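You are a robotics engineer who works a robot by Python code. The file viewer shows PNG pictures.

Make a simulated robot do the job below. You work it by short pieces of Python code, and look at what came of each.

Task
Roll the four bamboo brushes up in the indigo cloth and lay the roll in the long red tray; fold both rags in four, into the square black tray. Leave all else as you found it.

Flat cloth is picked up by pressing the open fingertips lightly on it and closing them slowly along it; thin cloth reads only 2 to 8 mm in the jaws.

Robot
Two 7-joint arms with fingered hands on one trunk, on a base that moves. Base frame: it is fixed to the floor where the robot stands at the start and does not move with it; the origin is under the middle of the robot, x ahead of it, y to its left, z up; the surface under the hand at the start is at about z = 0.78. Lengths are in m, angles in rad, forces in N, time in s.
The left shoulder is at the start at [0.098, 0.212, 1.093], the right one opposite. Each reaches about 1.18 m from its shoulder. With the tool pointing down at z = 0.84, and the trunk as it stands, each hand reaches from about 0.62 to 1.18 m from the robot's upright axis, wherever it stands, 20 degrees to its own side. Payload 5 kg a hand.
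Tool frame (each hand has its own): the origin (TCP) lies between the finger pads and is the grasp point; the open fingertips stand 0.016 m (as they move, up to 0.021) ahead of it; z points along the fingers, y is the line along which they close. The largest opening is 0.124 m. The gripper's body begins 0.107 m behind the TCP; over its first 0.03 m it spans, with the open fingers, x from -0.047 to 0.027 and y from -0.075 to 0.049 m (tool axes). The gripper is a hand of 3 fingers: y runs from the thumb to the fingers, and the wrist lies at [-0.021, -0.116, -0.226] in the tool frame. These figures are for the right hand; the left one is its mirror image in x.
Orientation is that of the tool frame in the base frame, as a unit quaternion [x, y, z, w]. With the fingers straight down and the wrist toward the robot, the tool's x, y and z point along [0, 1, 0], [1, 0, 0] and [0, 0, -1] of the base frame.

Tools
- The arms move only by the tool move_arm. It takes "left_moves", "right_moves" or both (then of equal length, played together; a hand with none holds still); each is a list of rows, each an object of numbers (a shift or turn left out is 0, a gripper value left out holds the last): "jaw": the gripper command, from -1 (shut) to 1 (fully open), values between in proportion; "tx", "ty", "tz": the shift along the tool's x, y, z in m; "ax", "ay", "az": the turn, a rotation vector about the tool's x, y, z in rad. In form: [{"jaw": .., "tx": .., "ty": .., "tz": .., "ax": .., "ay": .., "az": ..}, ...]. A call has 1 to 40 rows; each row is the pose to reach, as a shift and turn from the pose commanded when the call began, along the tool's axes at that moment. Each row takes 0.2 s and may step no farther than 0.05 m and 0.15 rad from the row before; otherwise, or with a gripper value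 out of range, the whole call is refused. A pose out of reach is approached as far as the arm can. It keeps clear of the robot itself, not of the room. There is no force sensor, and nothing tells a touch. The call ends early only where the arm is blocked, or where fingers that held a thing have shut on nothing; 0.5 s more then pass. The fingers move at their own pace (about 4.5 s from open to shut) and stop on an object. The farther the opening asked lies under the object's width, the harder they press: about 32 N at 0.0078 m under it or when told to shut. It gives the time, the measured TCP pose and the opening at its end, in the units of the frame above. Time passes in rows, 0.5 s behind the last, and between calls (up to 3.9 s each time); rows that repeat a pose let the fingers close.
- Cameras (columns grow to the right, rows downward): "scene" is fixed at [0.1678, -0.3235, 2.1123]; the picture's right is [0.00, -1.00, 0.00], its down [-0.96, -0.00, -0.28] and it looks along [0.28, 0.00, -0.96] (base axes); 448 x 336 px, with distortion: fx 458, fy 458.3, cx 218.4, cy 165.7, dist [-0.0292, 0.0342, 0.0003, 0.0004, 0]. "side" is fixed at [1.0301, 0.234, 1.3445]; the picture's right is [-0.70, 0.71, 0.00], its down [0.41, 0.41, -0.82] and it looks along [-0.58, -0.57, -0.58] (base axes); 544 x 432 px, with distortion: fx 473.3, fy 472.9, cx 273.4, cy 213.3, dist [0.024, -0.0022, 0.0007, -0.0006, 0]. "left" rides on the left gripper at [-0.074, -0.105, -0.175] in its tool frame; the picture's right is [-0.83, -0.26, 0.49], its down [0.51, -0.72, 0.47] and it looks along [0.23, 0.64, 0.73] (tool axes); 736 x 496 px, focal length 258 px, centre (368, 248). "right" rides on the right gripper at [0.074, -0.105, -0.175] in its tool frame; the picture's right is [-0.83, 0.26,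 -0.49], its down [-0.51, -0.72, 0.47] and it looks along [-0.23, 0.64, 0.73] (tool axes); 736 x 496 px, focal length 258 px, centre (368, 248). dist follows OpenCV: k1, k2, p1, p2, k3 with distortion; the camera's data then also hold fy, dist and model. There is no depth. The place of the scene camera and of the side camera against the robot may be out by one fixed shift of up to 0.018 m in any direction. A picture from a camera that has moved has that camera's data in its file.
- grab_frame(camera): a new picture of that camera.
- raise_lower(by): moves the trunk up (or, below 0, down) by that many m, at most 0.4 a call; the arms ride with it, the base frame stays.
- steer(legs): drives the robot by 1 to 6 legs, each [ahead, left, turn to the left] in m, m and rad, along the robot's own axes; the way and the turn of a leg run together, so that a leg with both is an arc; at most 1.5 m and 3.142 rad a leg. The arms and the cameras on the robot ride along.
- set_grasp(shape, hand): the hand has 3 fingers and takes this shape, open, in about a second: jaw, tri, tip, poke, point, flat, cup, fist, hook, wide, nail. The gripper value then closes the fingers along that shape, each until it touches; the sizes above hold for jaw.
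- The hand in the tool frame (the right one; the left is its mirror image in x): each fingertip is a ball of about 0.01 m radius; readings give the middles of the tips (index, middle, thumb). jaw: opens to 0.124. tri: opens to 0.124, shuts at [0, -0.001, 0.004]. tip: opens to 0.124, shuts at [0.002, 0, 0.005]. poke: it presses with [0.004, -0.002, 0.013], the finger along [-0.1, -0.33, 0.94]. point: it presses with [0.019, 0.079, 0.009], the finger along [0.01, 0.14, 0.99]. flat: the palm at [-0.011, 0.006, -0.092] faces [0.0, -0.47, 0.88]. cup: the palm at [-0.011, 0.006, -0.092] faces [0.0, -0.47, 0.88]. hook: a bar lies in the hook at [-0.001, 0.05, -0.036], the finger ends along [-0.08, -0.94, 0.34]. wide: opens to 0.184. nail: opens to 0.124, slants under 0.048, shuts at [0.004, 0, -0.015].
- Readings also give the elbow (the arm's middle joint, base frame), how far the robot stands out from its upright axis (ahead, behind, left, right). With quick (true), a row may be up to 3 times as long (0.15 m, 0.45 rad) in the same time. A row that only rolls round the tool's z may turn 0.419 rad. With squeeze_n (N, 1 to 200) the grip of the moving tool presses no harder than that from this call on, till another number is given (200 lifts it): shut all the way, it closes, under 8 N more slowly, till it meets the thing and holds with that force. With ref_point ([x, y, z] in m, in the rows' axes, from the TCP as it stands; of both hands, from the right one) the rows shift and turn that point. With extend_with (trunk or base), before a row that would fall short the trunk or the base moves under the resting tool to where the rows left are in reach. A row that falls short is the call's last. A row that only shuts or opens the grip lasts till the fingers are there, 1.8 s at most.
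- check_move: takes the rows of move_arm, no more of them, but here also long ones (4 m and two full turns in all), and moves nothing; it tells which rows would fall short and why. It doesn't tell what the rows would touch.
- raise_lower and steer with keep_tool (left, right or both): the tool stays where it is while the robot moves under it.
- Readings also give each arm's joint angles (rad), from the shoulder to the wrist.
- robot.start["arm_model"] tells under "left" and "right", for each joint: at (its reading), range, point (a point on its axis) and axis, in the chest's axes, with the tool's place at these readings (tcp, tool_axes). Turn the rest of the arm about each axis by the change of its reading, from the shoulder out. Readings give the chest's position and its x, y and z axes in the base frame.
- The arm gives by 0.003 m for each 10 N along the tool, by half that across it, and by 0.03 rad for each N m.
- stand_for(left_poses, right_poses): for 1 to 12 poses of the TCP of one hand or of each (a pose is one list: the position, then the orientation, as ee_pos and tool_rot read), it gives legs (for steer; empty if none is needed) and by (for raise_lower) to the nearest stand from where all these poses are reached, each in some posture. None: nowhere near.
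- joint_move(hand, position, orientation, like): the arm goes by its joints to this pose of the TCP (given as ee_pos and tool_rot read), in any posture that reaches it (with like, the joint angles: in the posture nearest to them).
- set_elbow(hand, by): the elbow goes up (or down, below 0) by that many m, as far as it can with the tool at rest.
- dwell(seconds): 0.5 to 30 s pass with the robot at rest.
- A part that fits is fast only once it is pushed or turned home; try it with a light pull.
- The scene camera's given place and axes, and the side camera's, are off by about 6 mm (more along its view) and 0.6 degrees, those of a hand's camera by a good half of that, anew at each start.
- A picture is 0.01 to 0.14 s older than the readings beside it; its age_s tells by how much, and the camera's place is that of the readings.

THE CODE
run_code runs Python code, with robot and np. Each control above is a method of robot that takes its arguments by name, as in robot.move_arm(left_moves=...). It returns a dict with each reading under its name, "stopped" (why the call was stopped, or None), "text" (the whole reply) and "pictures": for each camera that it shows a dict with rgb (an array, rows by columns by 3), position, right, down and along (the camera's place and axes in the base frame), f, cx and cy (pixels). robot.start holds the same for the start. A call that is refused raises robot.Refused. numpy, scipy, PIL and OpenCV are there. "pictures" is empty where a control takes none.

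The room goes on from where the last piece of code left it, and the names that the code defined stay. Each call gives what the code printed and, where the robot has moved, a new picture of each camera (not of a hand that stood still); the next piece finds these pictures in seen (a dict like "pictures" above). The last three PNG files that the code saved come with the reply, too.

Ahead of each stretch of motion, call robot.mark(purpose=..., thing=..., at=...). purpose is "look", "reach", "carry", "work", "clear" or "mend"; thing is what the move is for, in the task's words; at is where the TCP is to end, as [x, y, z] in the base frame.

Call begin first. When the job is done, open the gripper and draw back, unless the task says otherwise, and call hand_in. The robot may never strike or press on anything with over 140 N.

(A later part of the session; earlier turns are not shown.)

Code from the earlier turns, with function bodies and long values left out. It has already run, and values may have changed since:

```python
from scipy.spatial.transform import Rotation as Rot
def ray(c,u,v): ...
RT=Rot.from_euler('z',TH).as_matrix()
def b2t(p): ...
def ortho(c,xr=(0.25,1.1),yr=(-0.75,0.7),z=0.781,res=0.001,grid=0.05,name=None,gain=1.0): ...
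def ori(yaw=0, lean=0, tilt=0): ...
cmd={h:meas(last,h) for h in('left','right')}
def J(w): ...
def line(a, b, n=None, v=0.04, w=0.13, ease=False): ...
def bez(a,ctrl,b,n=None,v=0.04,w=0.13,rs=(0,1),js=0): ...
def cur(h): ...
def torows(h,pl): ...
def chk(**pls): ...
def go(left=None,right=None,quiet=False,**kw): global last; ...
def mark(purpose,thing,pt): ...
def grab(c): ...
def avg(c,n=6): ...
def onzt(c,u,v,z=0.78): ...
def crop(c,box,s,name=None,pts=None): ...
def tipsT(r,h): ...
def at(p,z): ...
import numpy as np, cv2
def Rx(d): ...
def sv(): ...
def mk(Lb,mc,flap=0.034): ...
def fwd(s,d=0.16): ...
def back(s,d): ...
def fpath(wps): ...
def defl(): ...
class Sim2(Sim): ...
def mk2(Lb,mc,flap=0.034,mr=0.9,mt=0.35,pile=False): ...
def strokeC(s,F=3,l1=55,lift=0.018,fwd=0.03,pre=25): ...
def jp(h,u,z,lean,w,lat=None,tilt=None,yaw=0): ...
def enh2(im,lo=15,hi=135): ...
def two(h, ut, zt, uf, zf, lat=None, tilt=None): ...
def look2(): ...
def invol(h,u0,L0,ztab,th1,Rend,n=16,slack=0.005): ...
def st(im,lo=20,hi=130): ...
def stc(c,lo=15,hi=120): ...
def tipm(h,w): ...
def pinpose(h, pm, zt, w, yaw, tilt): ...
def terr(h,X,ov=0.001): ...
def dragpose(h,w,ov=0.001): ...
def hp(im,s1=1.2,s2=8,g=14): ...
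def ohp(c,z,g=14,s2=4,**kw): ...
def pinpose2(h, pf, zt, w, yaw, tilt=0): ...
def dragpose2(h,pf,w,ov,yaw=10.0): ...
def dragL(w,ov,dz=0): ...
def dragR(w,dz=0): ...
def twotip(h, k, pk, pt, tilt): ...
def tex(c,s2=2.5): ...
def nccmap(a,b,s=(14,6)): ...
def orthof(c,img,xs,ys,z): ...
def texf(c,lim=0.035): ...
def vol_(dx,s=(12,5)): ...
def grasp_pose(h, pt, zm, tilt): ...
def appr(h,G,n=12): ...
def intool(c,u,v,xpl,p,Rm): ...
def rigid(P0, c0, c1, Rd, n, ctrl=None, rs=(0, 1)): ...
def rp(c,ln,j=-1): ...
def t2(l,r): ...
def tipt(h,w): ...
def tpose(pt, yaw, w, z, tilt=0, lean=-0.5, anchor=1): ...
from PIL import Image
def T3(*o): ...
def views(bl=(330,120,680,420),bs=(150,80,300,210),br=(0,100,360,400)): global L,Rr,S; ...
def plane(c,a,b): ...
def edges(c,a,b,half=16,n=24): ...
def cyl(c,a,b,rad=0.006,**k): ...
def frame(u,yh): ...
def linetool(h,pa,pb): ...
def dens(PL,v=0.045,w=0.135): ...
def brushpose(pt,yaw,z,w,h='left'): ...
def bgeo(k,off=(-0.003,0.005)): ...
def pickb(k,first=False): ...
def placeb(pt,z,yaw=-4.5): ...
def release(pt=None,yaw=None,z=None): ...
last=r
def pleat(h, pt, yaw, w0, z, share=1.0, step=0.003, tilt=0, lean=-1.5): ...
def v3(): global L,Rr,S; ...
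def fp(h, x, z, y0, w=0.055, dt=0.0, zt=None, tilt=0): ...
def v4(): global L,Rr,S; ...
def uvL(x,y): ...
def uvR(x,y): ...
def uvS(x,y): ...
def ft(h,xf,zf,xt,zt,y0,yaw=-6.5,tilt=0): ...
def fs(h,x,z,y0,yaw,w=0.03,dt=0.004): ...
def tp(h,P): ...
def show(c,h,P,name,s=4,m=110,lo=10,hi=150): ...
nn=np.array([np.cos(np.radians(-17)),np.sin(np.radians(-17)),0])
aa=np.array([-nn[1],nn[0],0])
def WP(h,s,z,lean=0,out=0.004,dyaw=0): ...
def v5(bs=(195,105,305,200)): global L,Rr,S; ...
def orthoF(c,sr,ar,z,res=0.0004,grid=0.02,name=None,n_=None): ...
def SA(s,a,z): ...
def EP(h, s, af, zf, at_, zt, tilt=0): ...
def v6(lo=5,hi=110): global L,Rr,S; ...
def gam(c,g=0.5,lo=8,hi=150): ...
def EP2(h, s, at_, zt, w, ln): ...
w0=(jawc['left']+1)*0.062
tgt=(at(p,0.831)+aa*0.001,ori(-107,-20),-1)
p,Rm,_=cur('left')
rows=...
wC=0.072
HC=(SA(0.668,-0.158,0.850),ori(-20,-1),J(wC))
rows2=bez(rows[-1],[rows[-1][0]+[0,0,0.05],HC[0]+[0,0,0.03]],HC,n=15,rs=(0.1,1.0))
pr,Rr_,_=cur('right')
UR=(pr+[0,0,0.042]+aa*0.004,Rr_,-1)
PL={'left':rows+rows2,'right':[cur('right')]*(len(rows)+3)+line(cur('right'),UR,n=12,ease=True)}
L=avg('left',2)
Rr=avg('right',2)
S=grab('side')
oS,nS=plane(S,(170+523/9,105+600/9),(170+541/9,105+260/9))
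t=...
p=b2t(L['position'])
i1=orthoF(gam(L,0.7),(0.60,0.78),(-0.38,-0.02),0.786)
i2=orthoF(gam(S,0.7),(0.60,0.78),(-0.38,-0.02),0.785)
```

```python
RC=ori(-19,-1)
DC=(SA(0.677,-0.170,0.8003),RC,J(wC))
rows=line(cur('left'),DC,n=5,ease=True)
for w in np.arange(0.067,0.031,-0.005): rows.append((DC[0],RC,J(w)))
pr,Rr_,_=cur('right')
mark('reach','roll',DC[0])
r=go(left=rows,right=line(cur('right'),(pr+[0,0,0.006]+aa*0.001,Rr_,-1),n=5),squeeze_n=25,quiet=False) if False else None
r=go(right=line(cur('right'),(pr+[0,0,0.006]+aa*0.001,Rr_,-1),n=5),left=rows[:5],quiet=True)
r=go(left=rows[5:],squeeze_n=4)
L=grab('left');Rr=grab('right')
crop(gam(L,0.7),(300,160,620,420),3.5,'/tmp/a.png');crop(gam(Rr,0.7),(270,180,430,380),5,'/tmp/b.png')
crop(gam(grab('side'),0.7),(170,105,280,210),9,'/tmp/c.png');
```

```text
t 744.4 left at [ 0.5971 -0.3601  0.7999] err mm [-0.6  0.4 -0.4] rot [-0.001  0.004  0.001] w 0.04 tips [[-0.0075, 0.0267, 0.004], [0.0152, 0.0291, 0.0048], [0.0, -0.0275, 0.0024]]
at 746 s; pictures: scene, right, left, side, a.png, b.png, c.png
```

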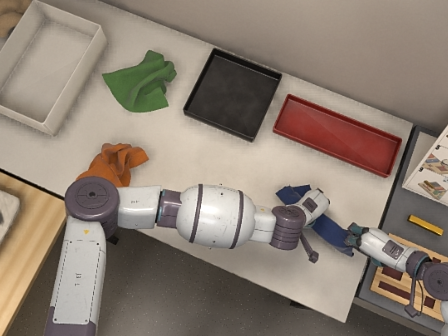

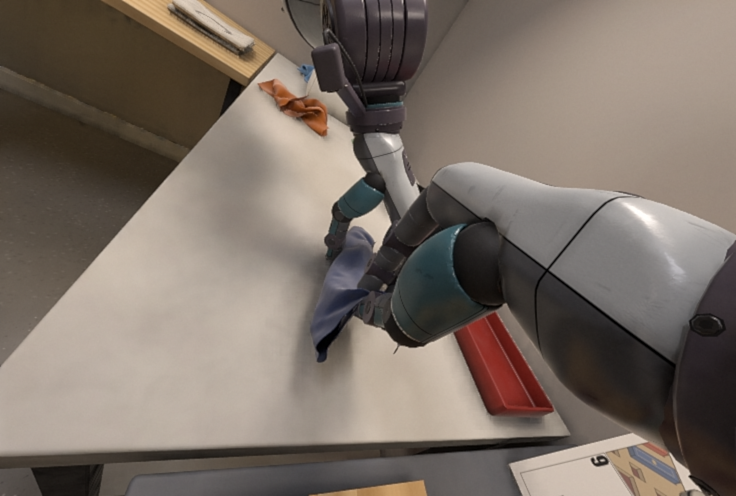

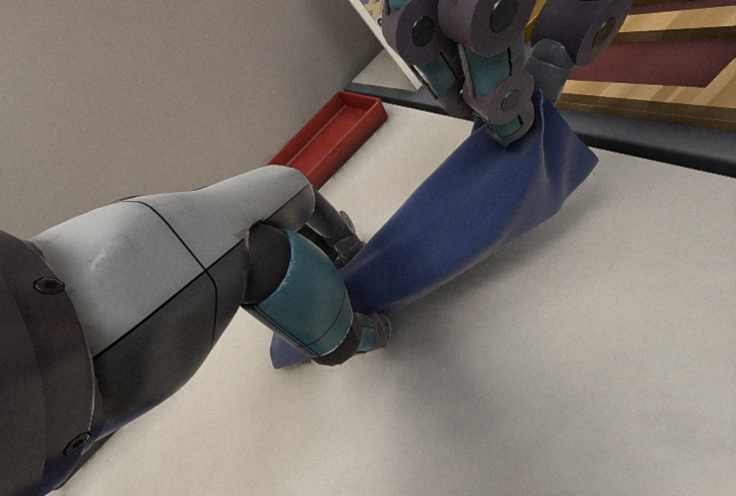

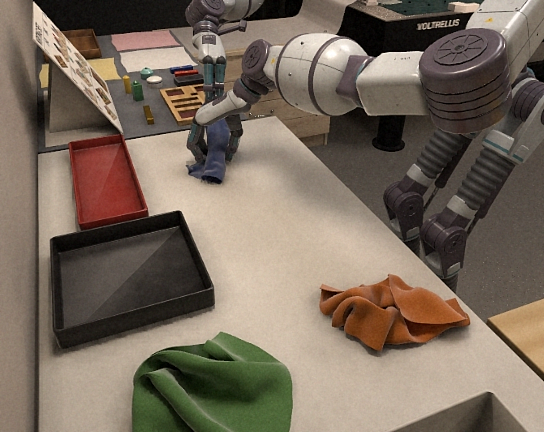

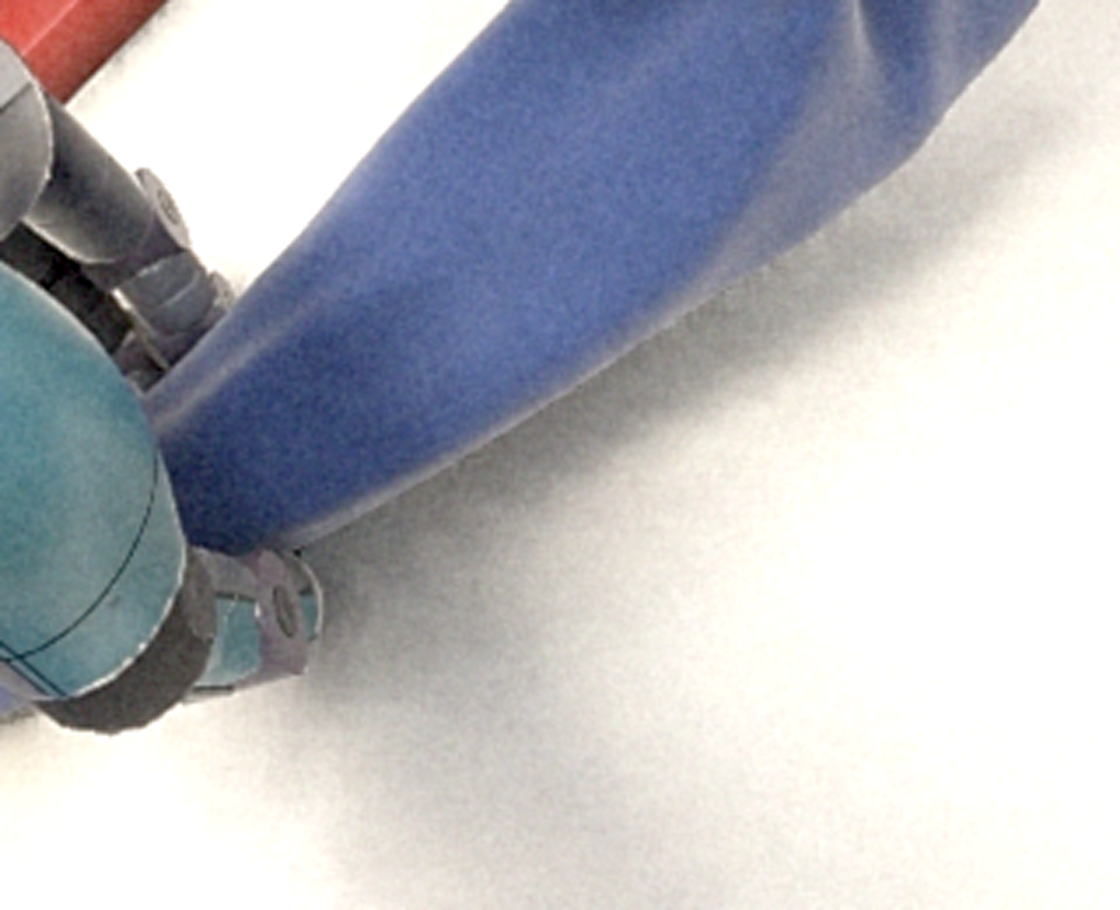

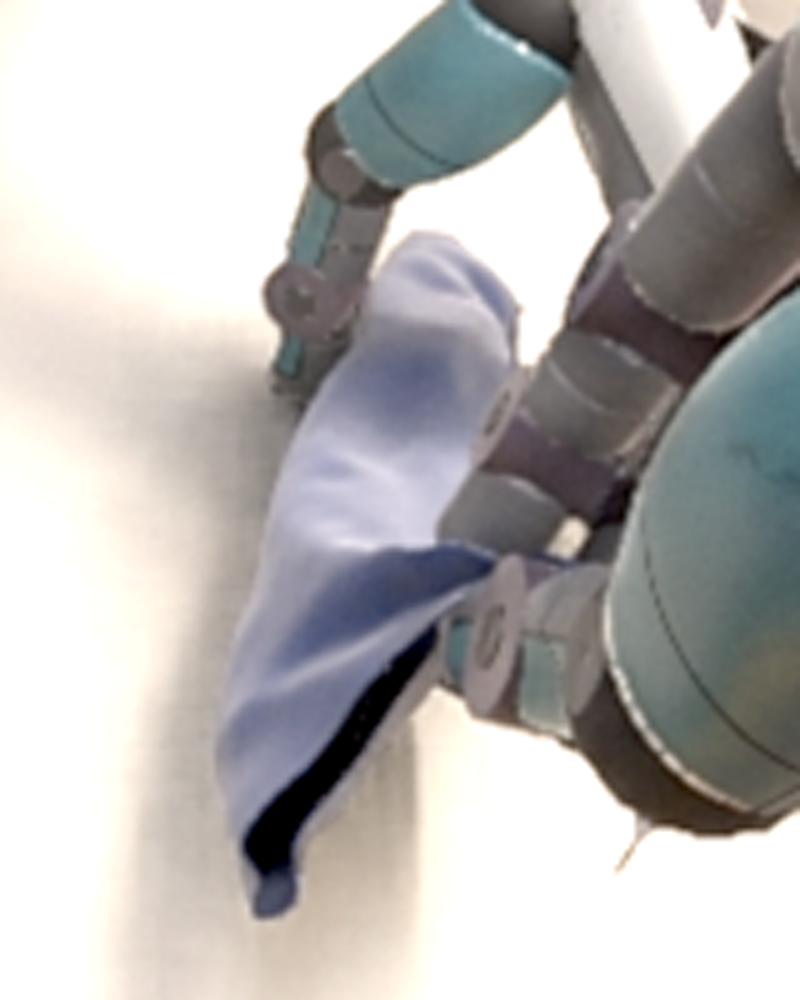

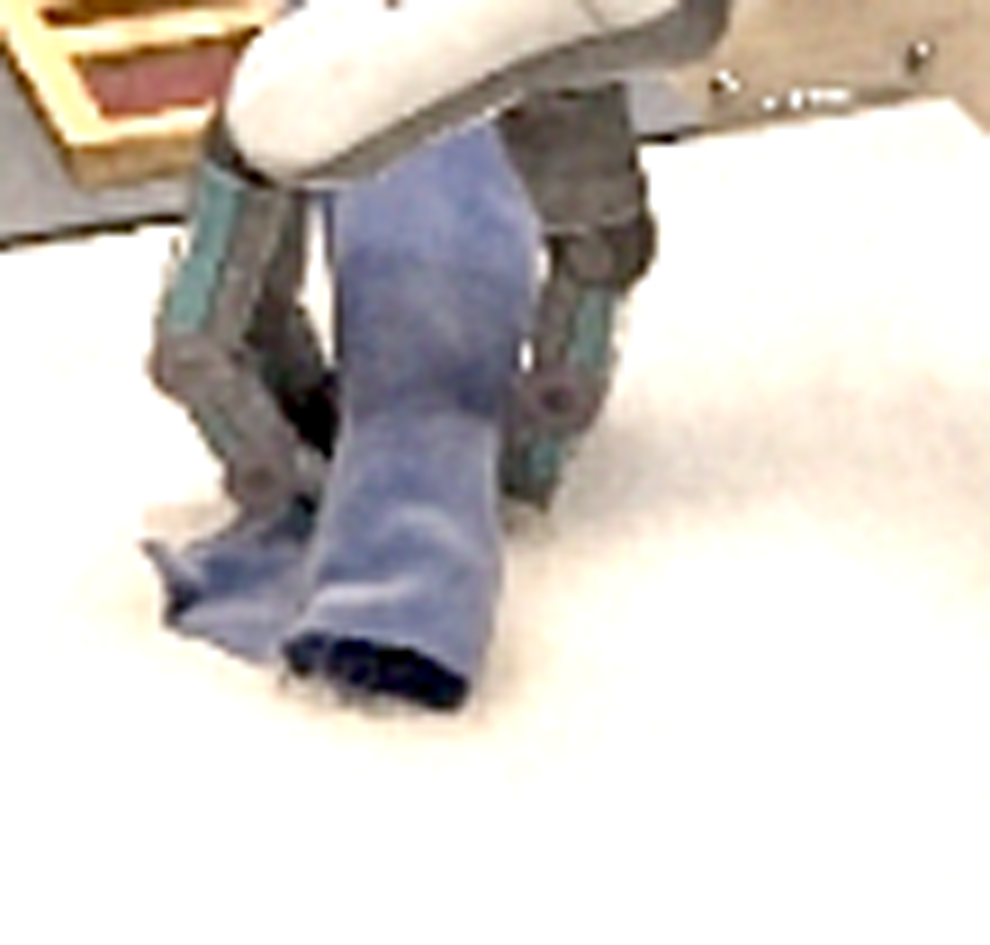

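```python
p=DC[0]+[0,0,-0.0007]
rows=[(p,RC,J(w)) for w in (0.028,0.024,0.020,0.016,0.012)]+[(p,RC,J(0.012))]
r=go(left=rows,squeeze_n=4)
L=grab('left');Rr=grab('right')
crop(gam(L,0.7),(300,160,620,420),3.5,'/tmp/a.png');crop(gam(Rr,0.7),(270,180,430,380),5,'/tmp/b.png')
crop(gam(grab('side'),0.7),(170,105,280,210),9,'/tmp/c.png');
```

```text
t 751.2 left at [ 0.5972 -0.3602  0.7999] err mm [-0.5  0.3  0.3] rot [-0.001  0.004  0.001] w 0.0256 tips [[-0.0087, 0.0212, 0.0054], [0.0157, 0.0229, 0.0051], [-0.0006, -0.0236, 0.0024]]
at 753 s; pictures: scene, left, side, a.png, b.png, c.png
```

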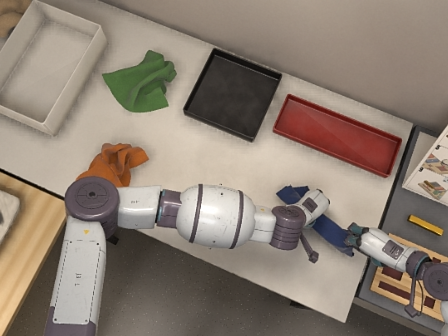

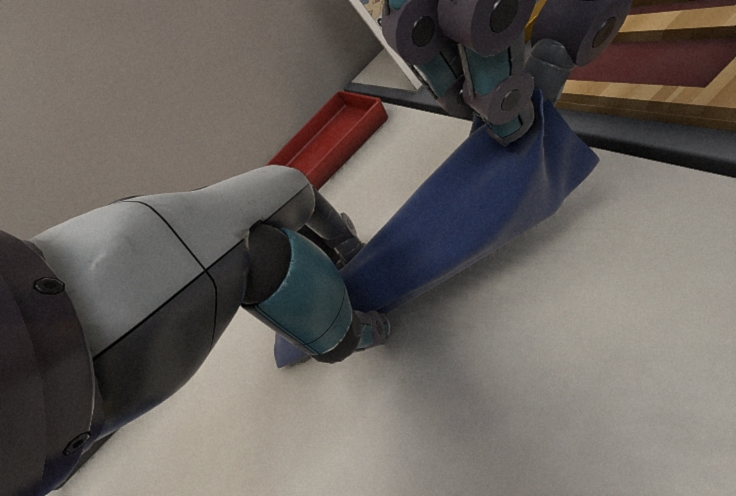

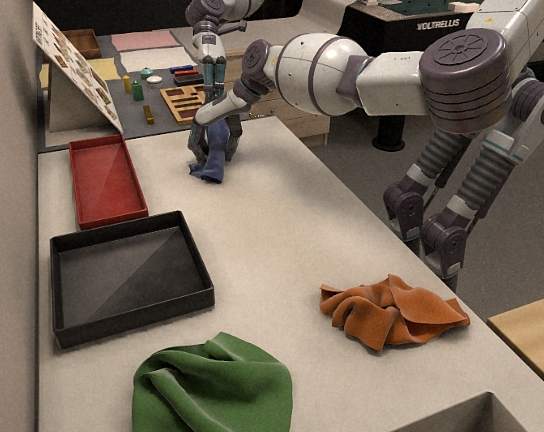

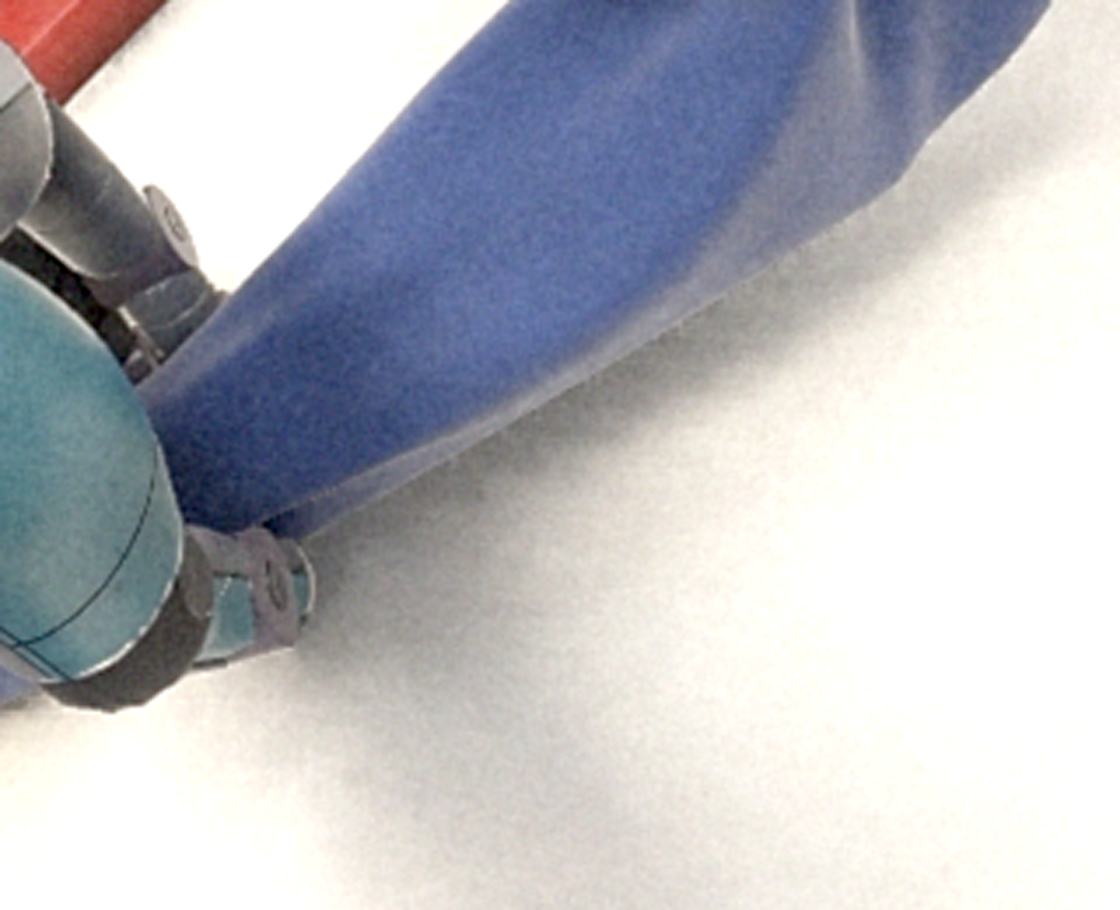

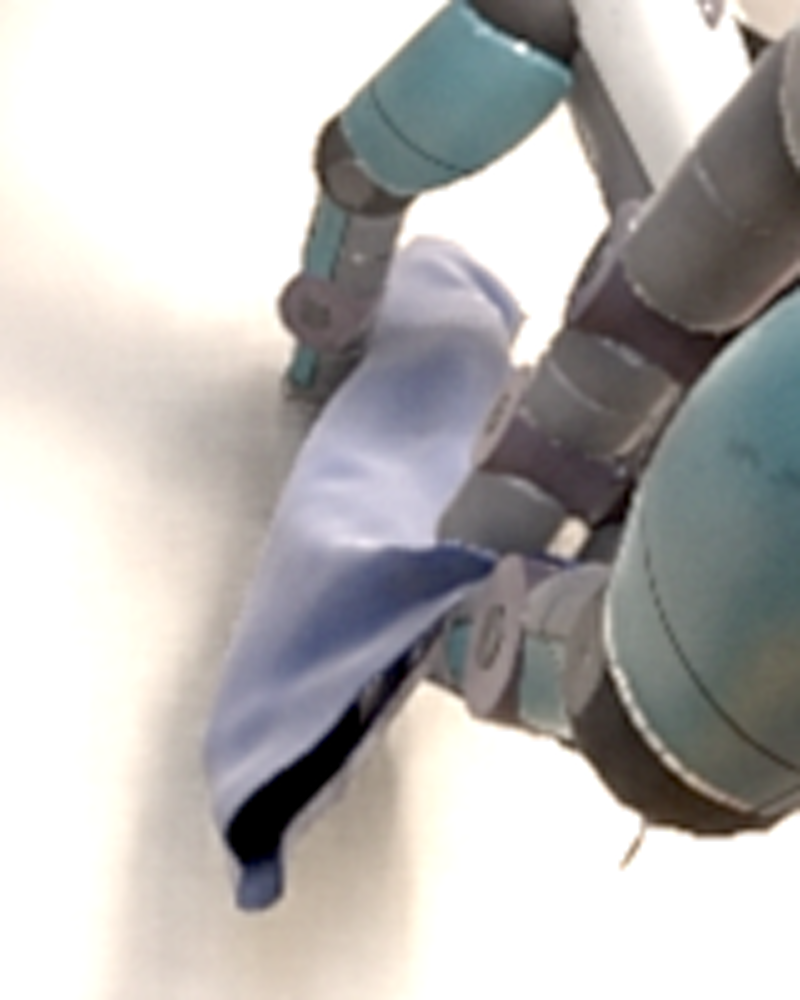

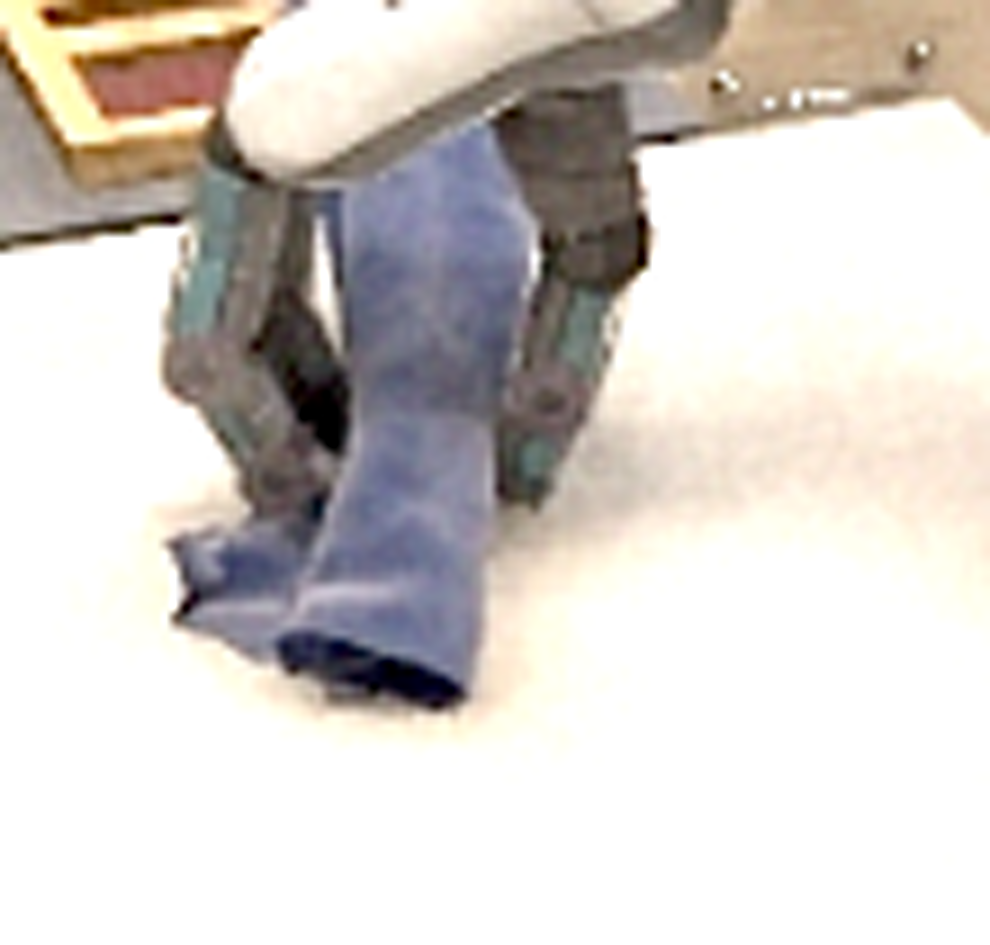

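```python
i1=ortho(gam(seen['scene'],0.8,5,200),(0.76,0.97),(-0.60,-0.14),z=0.81,res=0.0005,grid=0.02)
i2=ortho(gam(seen['side'],0.8,5,200),(0.76,0.97),(-0.60,-0.14),z=0.81,res=0.0005,grid=0.02)
i3=ortho(gam(seen['left'],0.8,5,200),(0.76,0.97),(-0.60,-0.14),z=0.813,res=0.0005,grid=0.02)
i4=ortho(gam(Rr,0.8,5,200),(0.76,0.97),(-0.60,-0.14),z=0.81,res=0.0005,grid=0.02)
Image.fromarray(np.vstack([i1,i2])).save('/tmp/a.png');Image.fromarray(np.vstack([i3,i4])).save('/tmp/b.png')
```

```text
at 753 s; pictures: a.png, b.png
```

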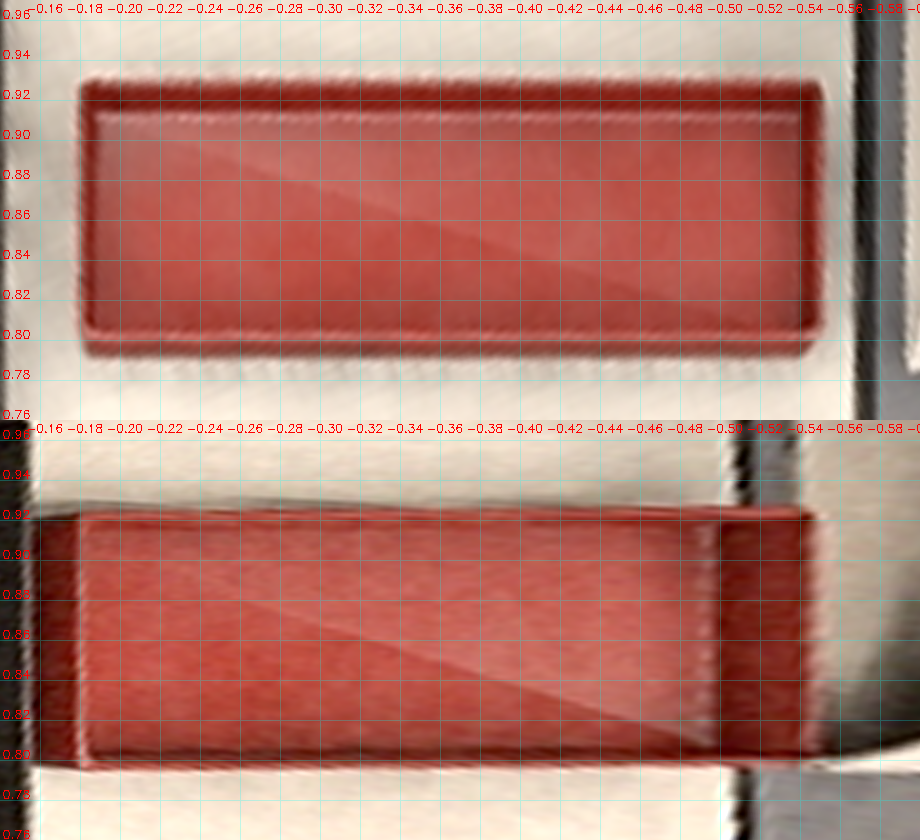

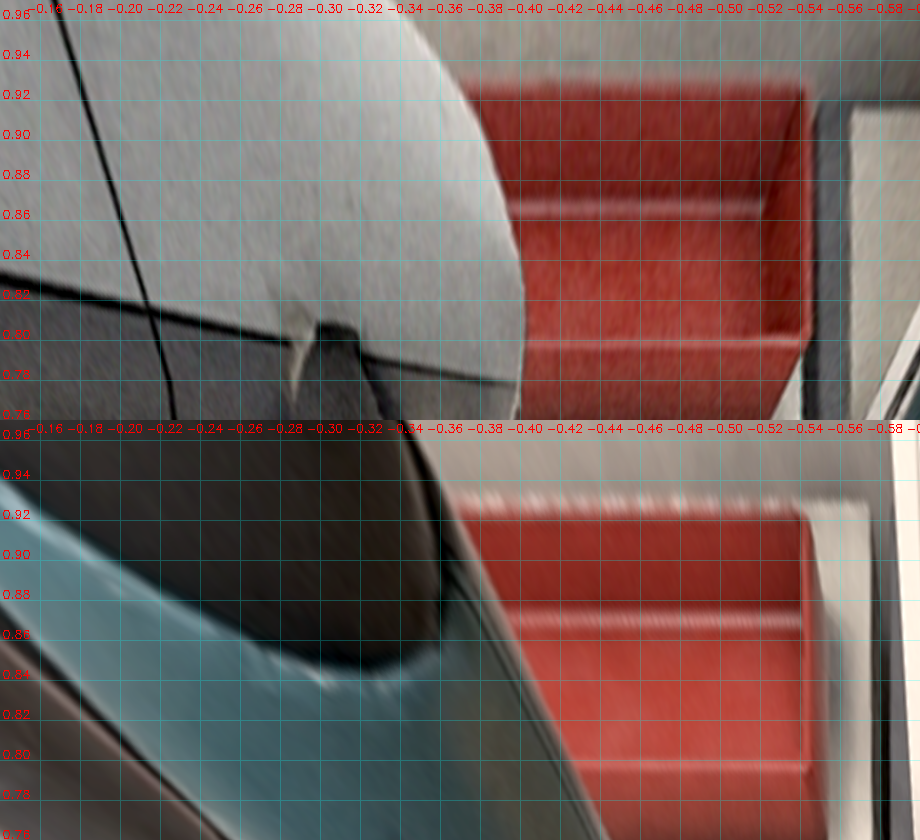

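```python
Sx=seen['side']
def onY(c,u,v,Y):
    o,d=ray(c,u,v);o=b2t(o);d=RT.T@d;return o+d*(Y-o[1])/d[1]
eb=onzt(Sx,122.5,133,0.78);et=onY(Sx,34,38,eb[1]);print(eb,et)
ne=np.array([-(et[2]-eb[2]),0,et[0]-eb[0]]);ne/=np.linalg.norm(ne);print(ne)
pl,Rl,jl=cur('left');pr,Rr_,_=cur('right')
# levelled pair, as offsets from the roll's centre (axis height = left TCP height)
cen=SA(0.676,-0.203,0)
offL=np.array([0.001,0.033,0.0]);offR=np.array([-0.004,-0.113,0.040])
def PAIR(x,y,z,yaw,f=1.0,lnR=-8):
    Q=Rot.from_euler('z',yaw,degrees=True).as_matrix();c=np.array([x,y,z])
    return {'left':(c+Q@offL,ori(yaw-2,-1,-4*f),jl),'right':(c+Q@offR,ori(73+(yaw+17)*0.5,-18+(lnR+18)*f),-1)}
F=PAIR(0.859,-0.362,0.803,0)
for h in F:
    p,Rm,_=F[h];sg=1 if h=='right' else -1
    for nm,o in(('wrist',[-0.021*sg,-0.116,-0.226]),('cam',[0.074*sg,-0.105,-0.175]),('body',[-0.047*sg,-0.075,-0.107]),('knuckle',[-0.037*sg,0.06,-0.08])):
        q=p+Rm@np.array(o);print(h,nm,q.round(3),'easel dist',round((q-eb)@ne,3))
keysC=[(cen[0],cen[1],0.842,-17,0.4),(cen[0]+0.03,cen[1],0.868,-15,0.7),(0.72,-0.375,0.872,-5,1),(0.79,-0.362,0.852,0,1),(0.83,-0.362,0.838,0,1),(0.853,-0.362,0.818,0,1),(0.859,-0.362,0.803,0,1)]
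PL={h:[PAIR(*k)[h] for k in keysC] for h in('left','right')}
rr=chk(**dens(PL))
print(cen,pl,pr,PL['left'][0][0],PL['right'][0][0])
```

```text
[ 0.7927 -0.6151  0.78  ] [ 0.9405 -0.6151  1.0426]
[-0.8714  0.      0.4906]
left wrist [ 0.74  -0.32   1.028] easel dist 0.167
left cam [ 0.749 -0.411  0.971] easel dist 0.131
left body [ 0.785 -0.287  0.912] easel dist 0.072
left knuckle [ 0.92  -0.3    0.886] easel dist -0.058
right wrist [ 0.854 -0.623  1.051] easel dist 0.079
right cam [ 0.763 -0.591  1.002] easel dist 0.135
right body [ 0.888 -0.57   0.939] easel dist -0.006
right knuckle [ 0.899 -0.433  0.931] easel dist -0.019
CHECK right hand would fall short: row 9, 10 (row 9: the arm is stretched; short by 0.008 m and 0.0 rad; the last pose is in reach with the trunk moved by -0.05 m; with extend_with the robot looks for a place from which the rows are in reach)
left fingertips at the last pose, as now bent (base frame): [[0.671, -0.663, 0.798], [0.683, -0.642, 0.799], [0.636, -0.636, 0.8]]
right fingertips at the last pose, as now bent (base frame): [[0.592, -0.765, 0.84], [0.61, -0.78, 0.841], [0.59, -0.783, 0.84]]
[ 0.5871 -0.3918  0.    ] [ 0.5977 -0.3605  0.7996] [ 0.5511 -0.497   0.8778] [ 0.5977 -0.3605  0.842 ] [ 0.5502 -0.4987  0.882 ]
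at 757 s; pictures: scene, side
```

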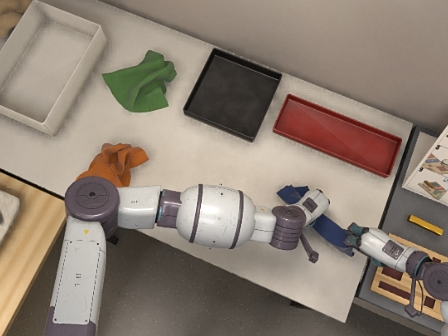

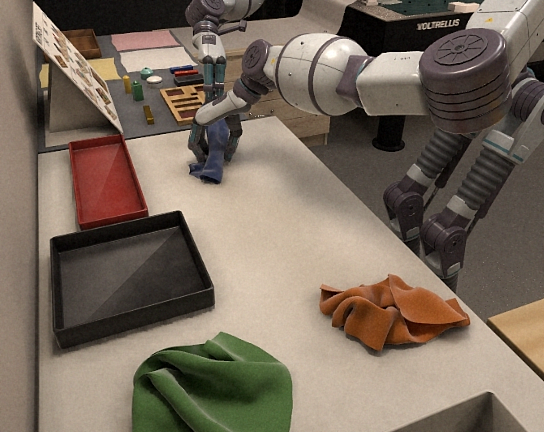

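```python
def PAIR(x,y,z,yaw,f=1.0,g=0.0,dzR=0.0):
    Q=Rot.from_euler('z',yaw,degrees=True).as_matrix();c=np.array([x,y,z])
    return {'left':(c+Q@offL,ori(yaw-2,-1,-4*f),jl),'right':(c+Q@offR+[0,0,dzR],ori(73+(yaw+17)*0.5,-18+8*g,24*g),-1)}
F=PAIR(0.859,-0.352,0.803,0,1,1,-0.01)
for h in ['right']:
    p,Rm,_=F[h];sg=1 if h=='right' else -1
    for nm,o in(('wrist',[-0.021*sg,-0.116,-0.226]),('cam',[0.074*sg,-0.105,-0.175]),('body',[-0.047*sg,-0.075,-0.107]),('mid',[-0.06*sg,-0.11,-0.17]),('knuckle',[-0.037*sg,0.06,-0.08])):
        q=p+Rm@np.array(o);print(h,nm,q.round(3),'easel dist',round((q-eb)@ne,3))
keysC=[(cen[0],cen[1],0.842,-17,1,0),(cen[0]+0.03,cen[1],0.868,-15,1,0.1),(0.72,-0.37,0.872,-5,1,0.6),(0.79,-0.352,0.852,0,1,1),(0.83,-0.352,0.838,0,1,1),(0.853,-0.352,0.818,0,1,1),(0.859,-0.352,0.803,0,1,1,-0.01)]
rr=chk(**dens({h:[PAIR(*k)[h] for k in keysC] for h in('left','right')}))
K=PAIR(cen[0]+0.004,cen[1],0.846,-17,1,0,-0.002)
mark('carry','roll',F['left'][0])
r=go(left=line(cur('left'),K['left'],n=7,ease=True),right=line(cur('right'),K['right'],n=7,ease=True)) if False else None
r=robot.move_arm(left_moves=torows('left',line(cur('left'),K['left'],n=7,ease=True)),right_moves=torows('right',line(cur('right'),K['right'],n=7,ease=True)));last=r
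for h in K: cmd[h]=(K[h][0],K[h][1])
print(r['stopped'],r['left_width'],r['right_width'],r['left_fingertips'])
L=r['pictures']['left'];Rr=r['pictures']['right']
crop(gam(L,0.7),(240,120,620,440),3,'/tmp/a.png');crop(gam(Rr,0.7),(270,180,430,380),5,'/tmp/b.png')
crop(gam(r['pictures']['side'],0.7),(170,95,280,200),9,'/tmp/c.png');
```

```text
right wrist [ 0.761 -0.604  1.025] easel dist 0.148
right cam [ 0.699 -0.569  0.943] easel dist 0.161
right body [ 0.841 -0.558  0.935] easel dist 0.034
right mid [ 0.82  -0.601  0.991] easel dist 0.079
right knuckle [ 0.863 -0.422  0.93 ] easel dist 0.013
CHECK every row is in reach
left fingertips at the last pose, as now bent (base frame): [[0.675, -0.654, 0.798], [0.687, -0.633, 0.799], [0.64, -0.627, 0.799]]
right fingertips at the last pose, as now bent (base frame): [[0.598, -0.757, 0.828], [0.613, -0.772, 0.838], [0.595, -0.775, 0.83]]
None 0.0255 0.0021 [[-0.0087, 0.0212, 0.0054], [0.0157, 0.0229, 0.0051], [0.0007, -0.0219, 0.0025]]
Traceback (most recent call last):
  File "code236", line 17, in <module>
    L=r['pictures']['left'];Rr=r['pictures']['right']
      ~~~~~~~~~~~~~^^^^^^^^
KeyError: 'left'
at 763 s; pictures: scene, right, left, side
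```

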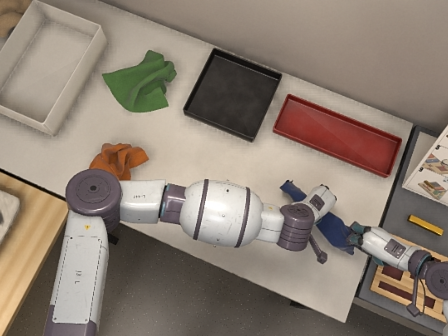

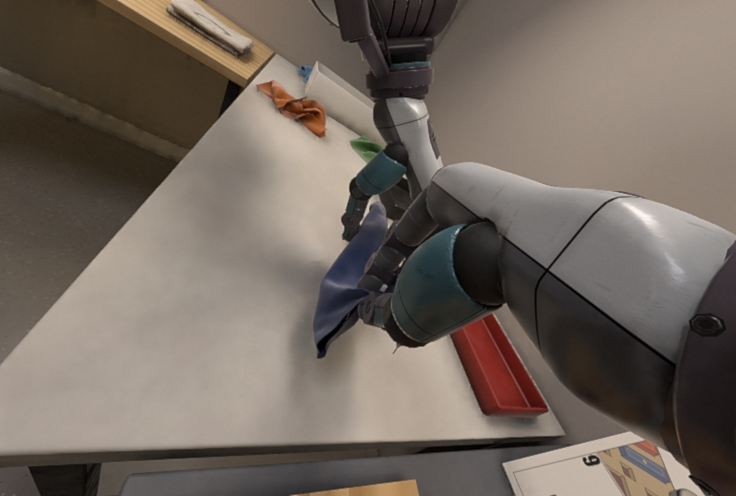

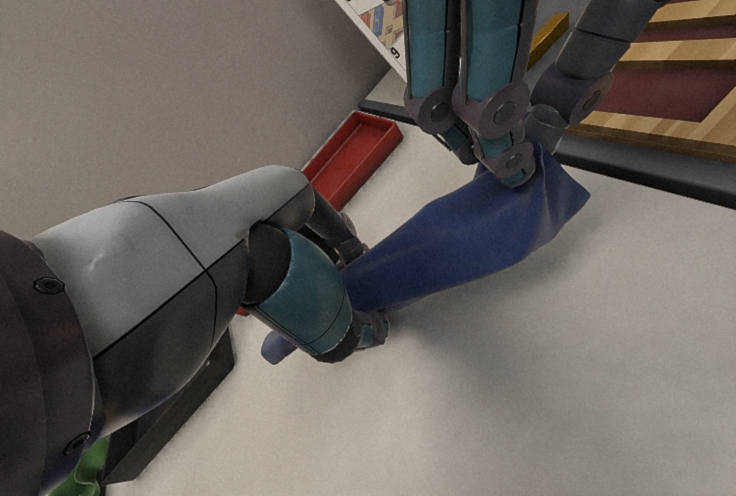

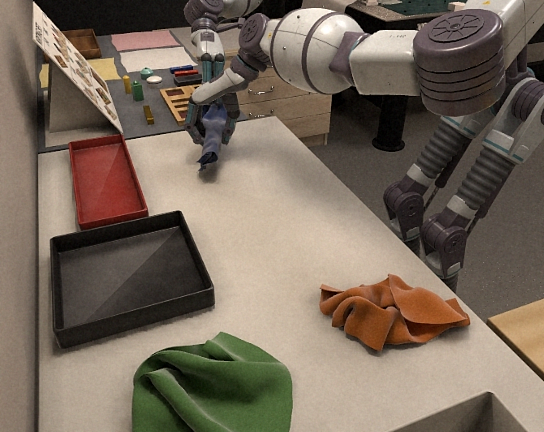

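```python
L=seen['left'];Rr=seen['right'];S=seen['side']
crop(gam(L,0.7),(240,120,620,400),3,'/tmp/a.png');crop(gam(Rr,0.7),(280,180,430,380),5,'/tmp/b.png')
crop(gam(S,0.7),(170,85,260,185),10,'/tmp/c.png');
for nm,o in(('left end',((S,209,160),(seen['scene'],285,185))),('right end',((L,589,196),(Rr,320,357)))): print(nm,T3(*o), T3(*o)[0]@nn,T3(*o)[0]@aa)
```

```text
left end (array([ 0.6422, -0.2776,  0.8397]), [0.002, 0.002]) 0.695301299510493 -0.0777090914823971
right end (array([ 0.5372, -0.5205,  0.8252]), [0.0001, 0.0001]) 0.6659063872115272 -0.3406945457017057
at 763 s; pictures: a.png, b.png, c.png
```

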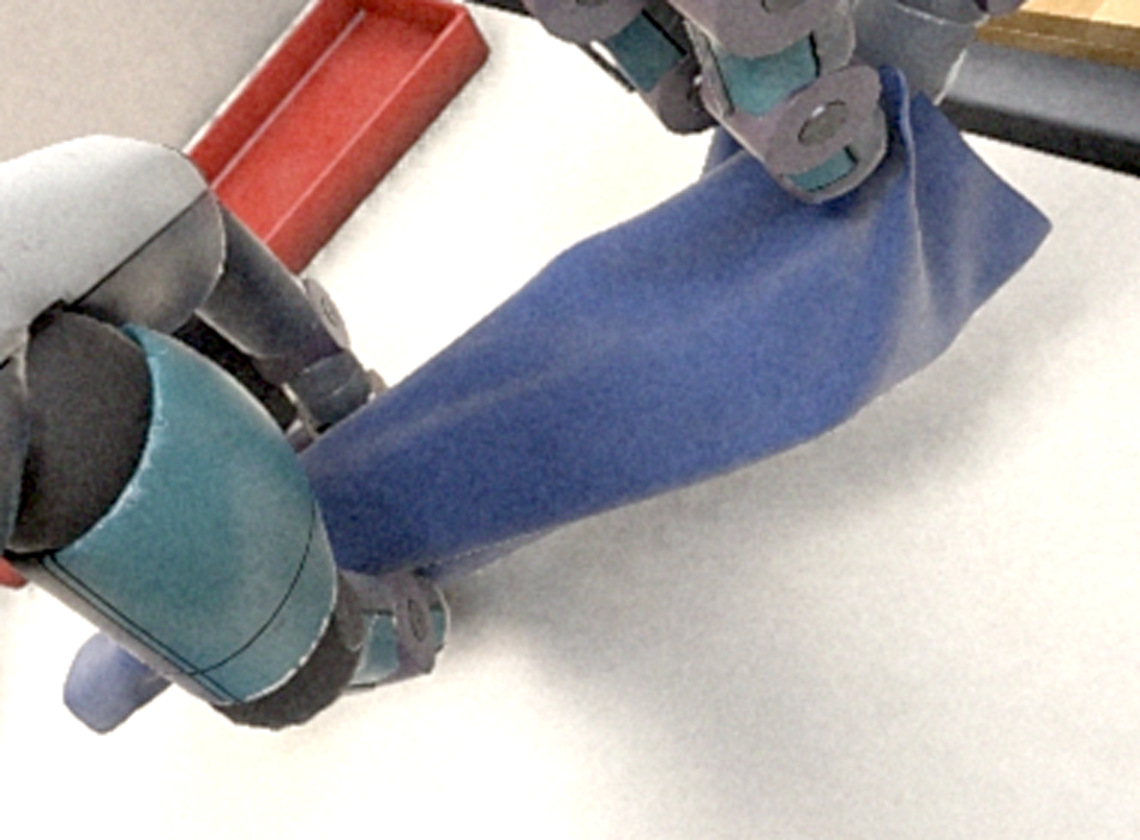

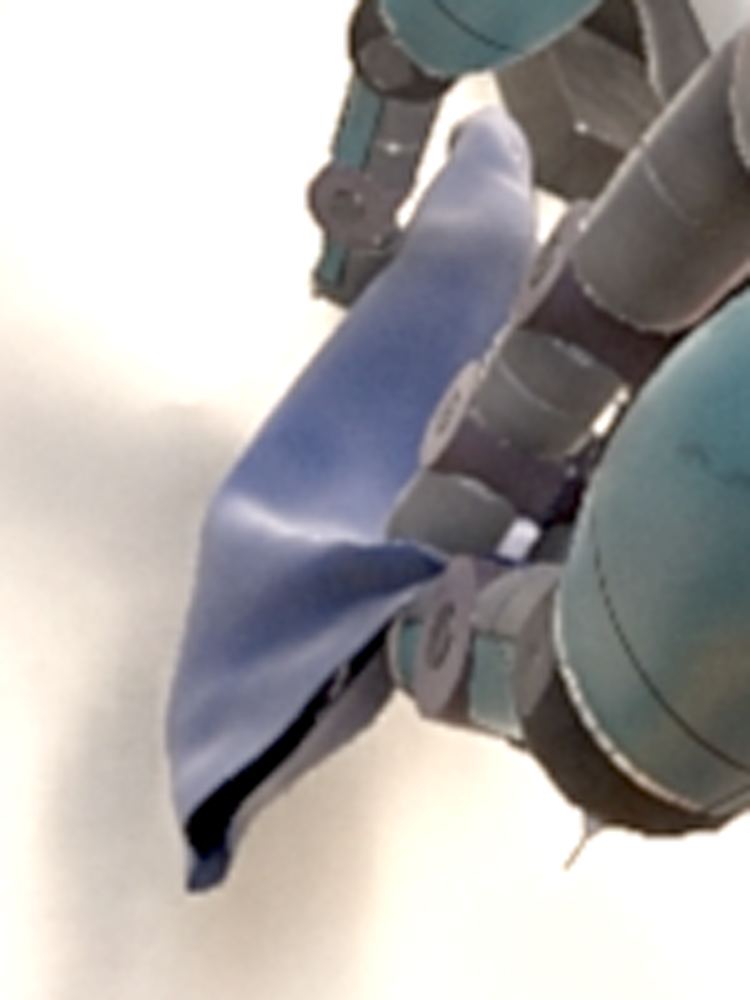

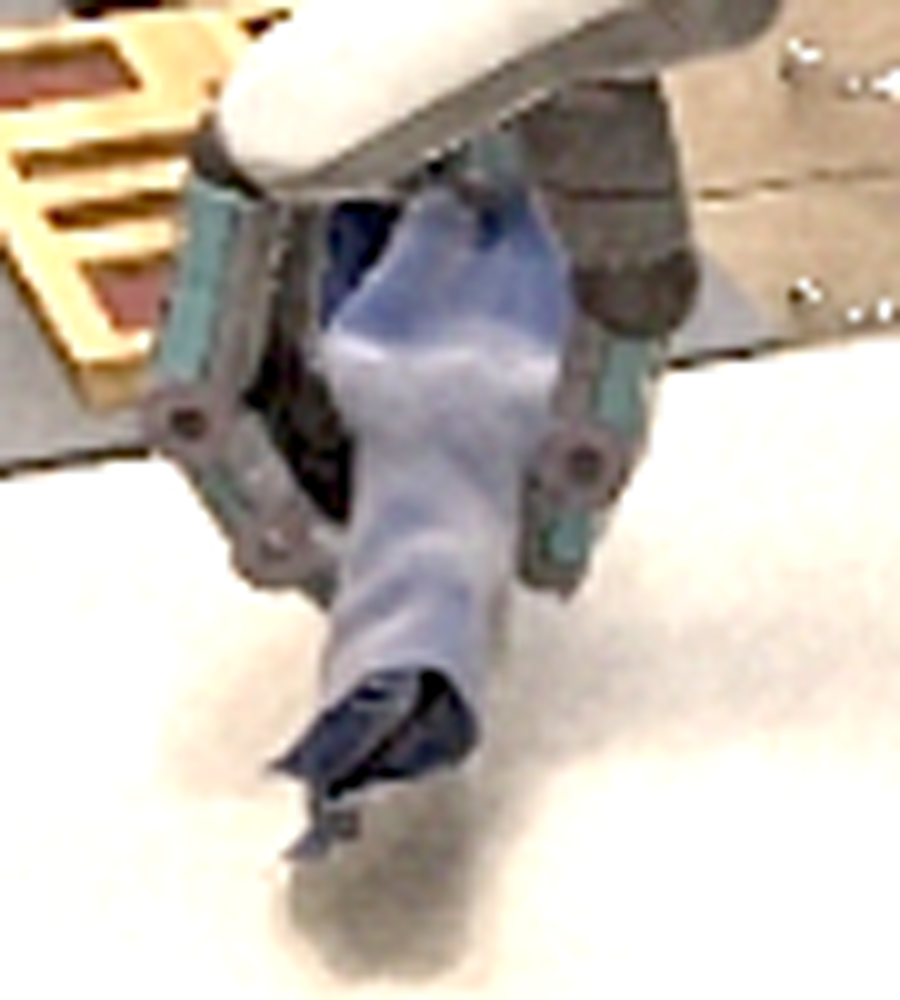

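```python
from scipy.interpolate import PchipInterpolator
KC=np.array([(0,cen[0]+0.004,cen[1],0.846,-17,0,-0.002),(3,cen[0]+0.025,cen[1]+0.003,0.864,-15,0.1,-0.002),(8,0.70,-0.37,0.874,-5,0.6,-0.002),(12,0.775,-0.353,0.860,3,1,-0.008),(14,0.805,-0.350,0.851,5,1,-0.012),(16,0.830,-0.349,0.845,5,1,-0.012),(18,0.845,-0.349,0.831,5,1,-0.010),(20,0.855,-0.349,0.816,5,1,-0.008),(22,0.860,-0.349,0.808,5,1,-0.008)])
f=PchipInterpolator(KC[:,0],KC[:,1:])
PL={h:[] for h in('left','right')}
for i in range(1,23):
    x,y,z,yw,g,dz=f(i);P=PAIR(x,y,z,yw,1,g,dz)
    for h in PL: PL[h].append(P[h])
r=go(**PL)
L=grab('left');Rr=grab('right');S=grab('side')
crop(gam(L,0.7),(240,120,620,400),3,'/tmp/a.png');crop(gam(Rr,0.7),(250,180,450,400),5,'/tmp/b.png')
crop(gam(S,0.7),(55,110,165,235),8,'/tmp/c.png');
```

```text
t 772.3 left at [ 0.858  -0.3153  0.8078] err mm [-0.2  0.8 -0.2] rot [ 0.004 -0.002 -0.001] w 0.0255 tips [[-0.0087, 0.0212, 0.0054], [0.0157, 0.0229, 0.0051], [0.0007, -0.0219, 0.0025]]
t 772.3 right at [ 0.8658 -0.4616  0.8402] err mm [-0.1  0.3  0.2] rot [-0.002 -0.002 -0.005] w 0.0021 tips [[0.0071, 0.0098, 0.0035], [-0.0165, 0.0075, 0.0028], [-0.0013, -0.006, 0.0015]]
at 773 s; pictures: scene, right, left, side, a.png, b.png, c.png
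```

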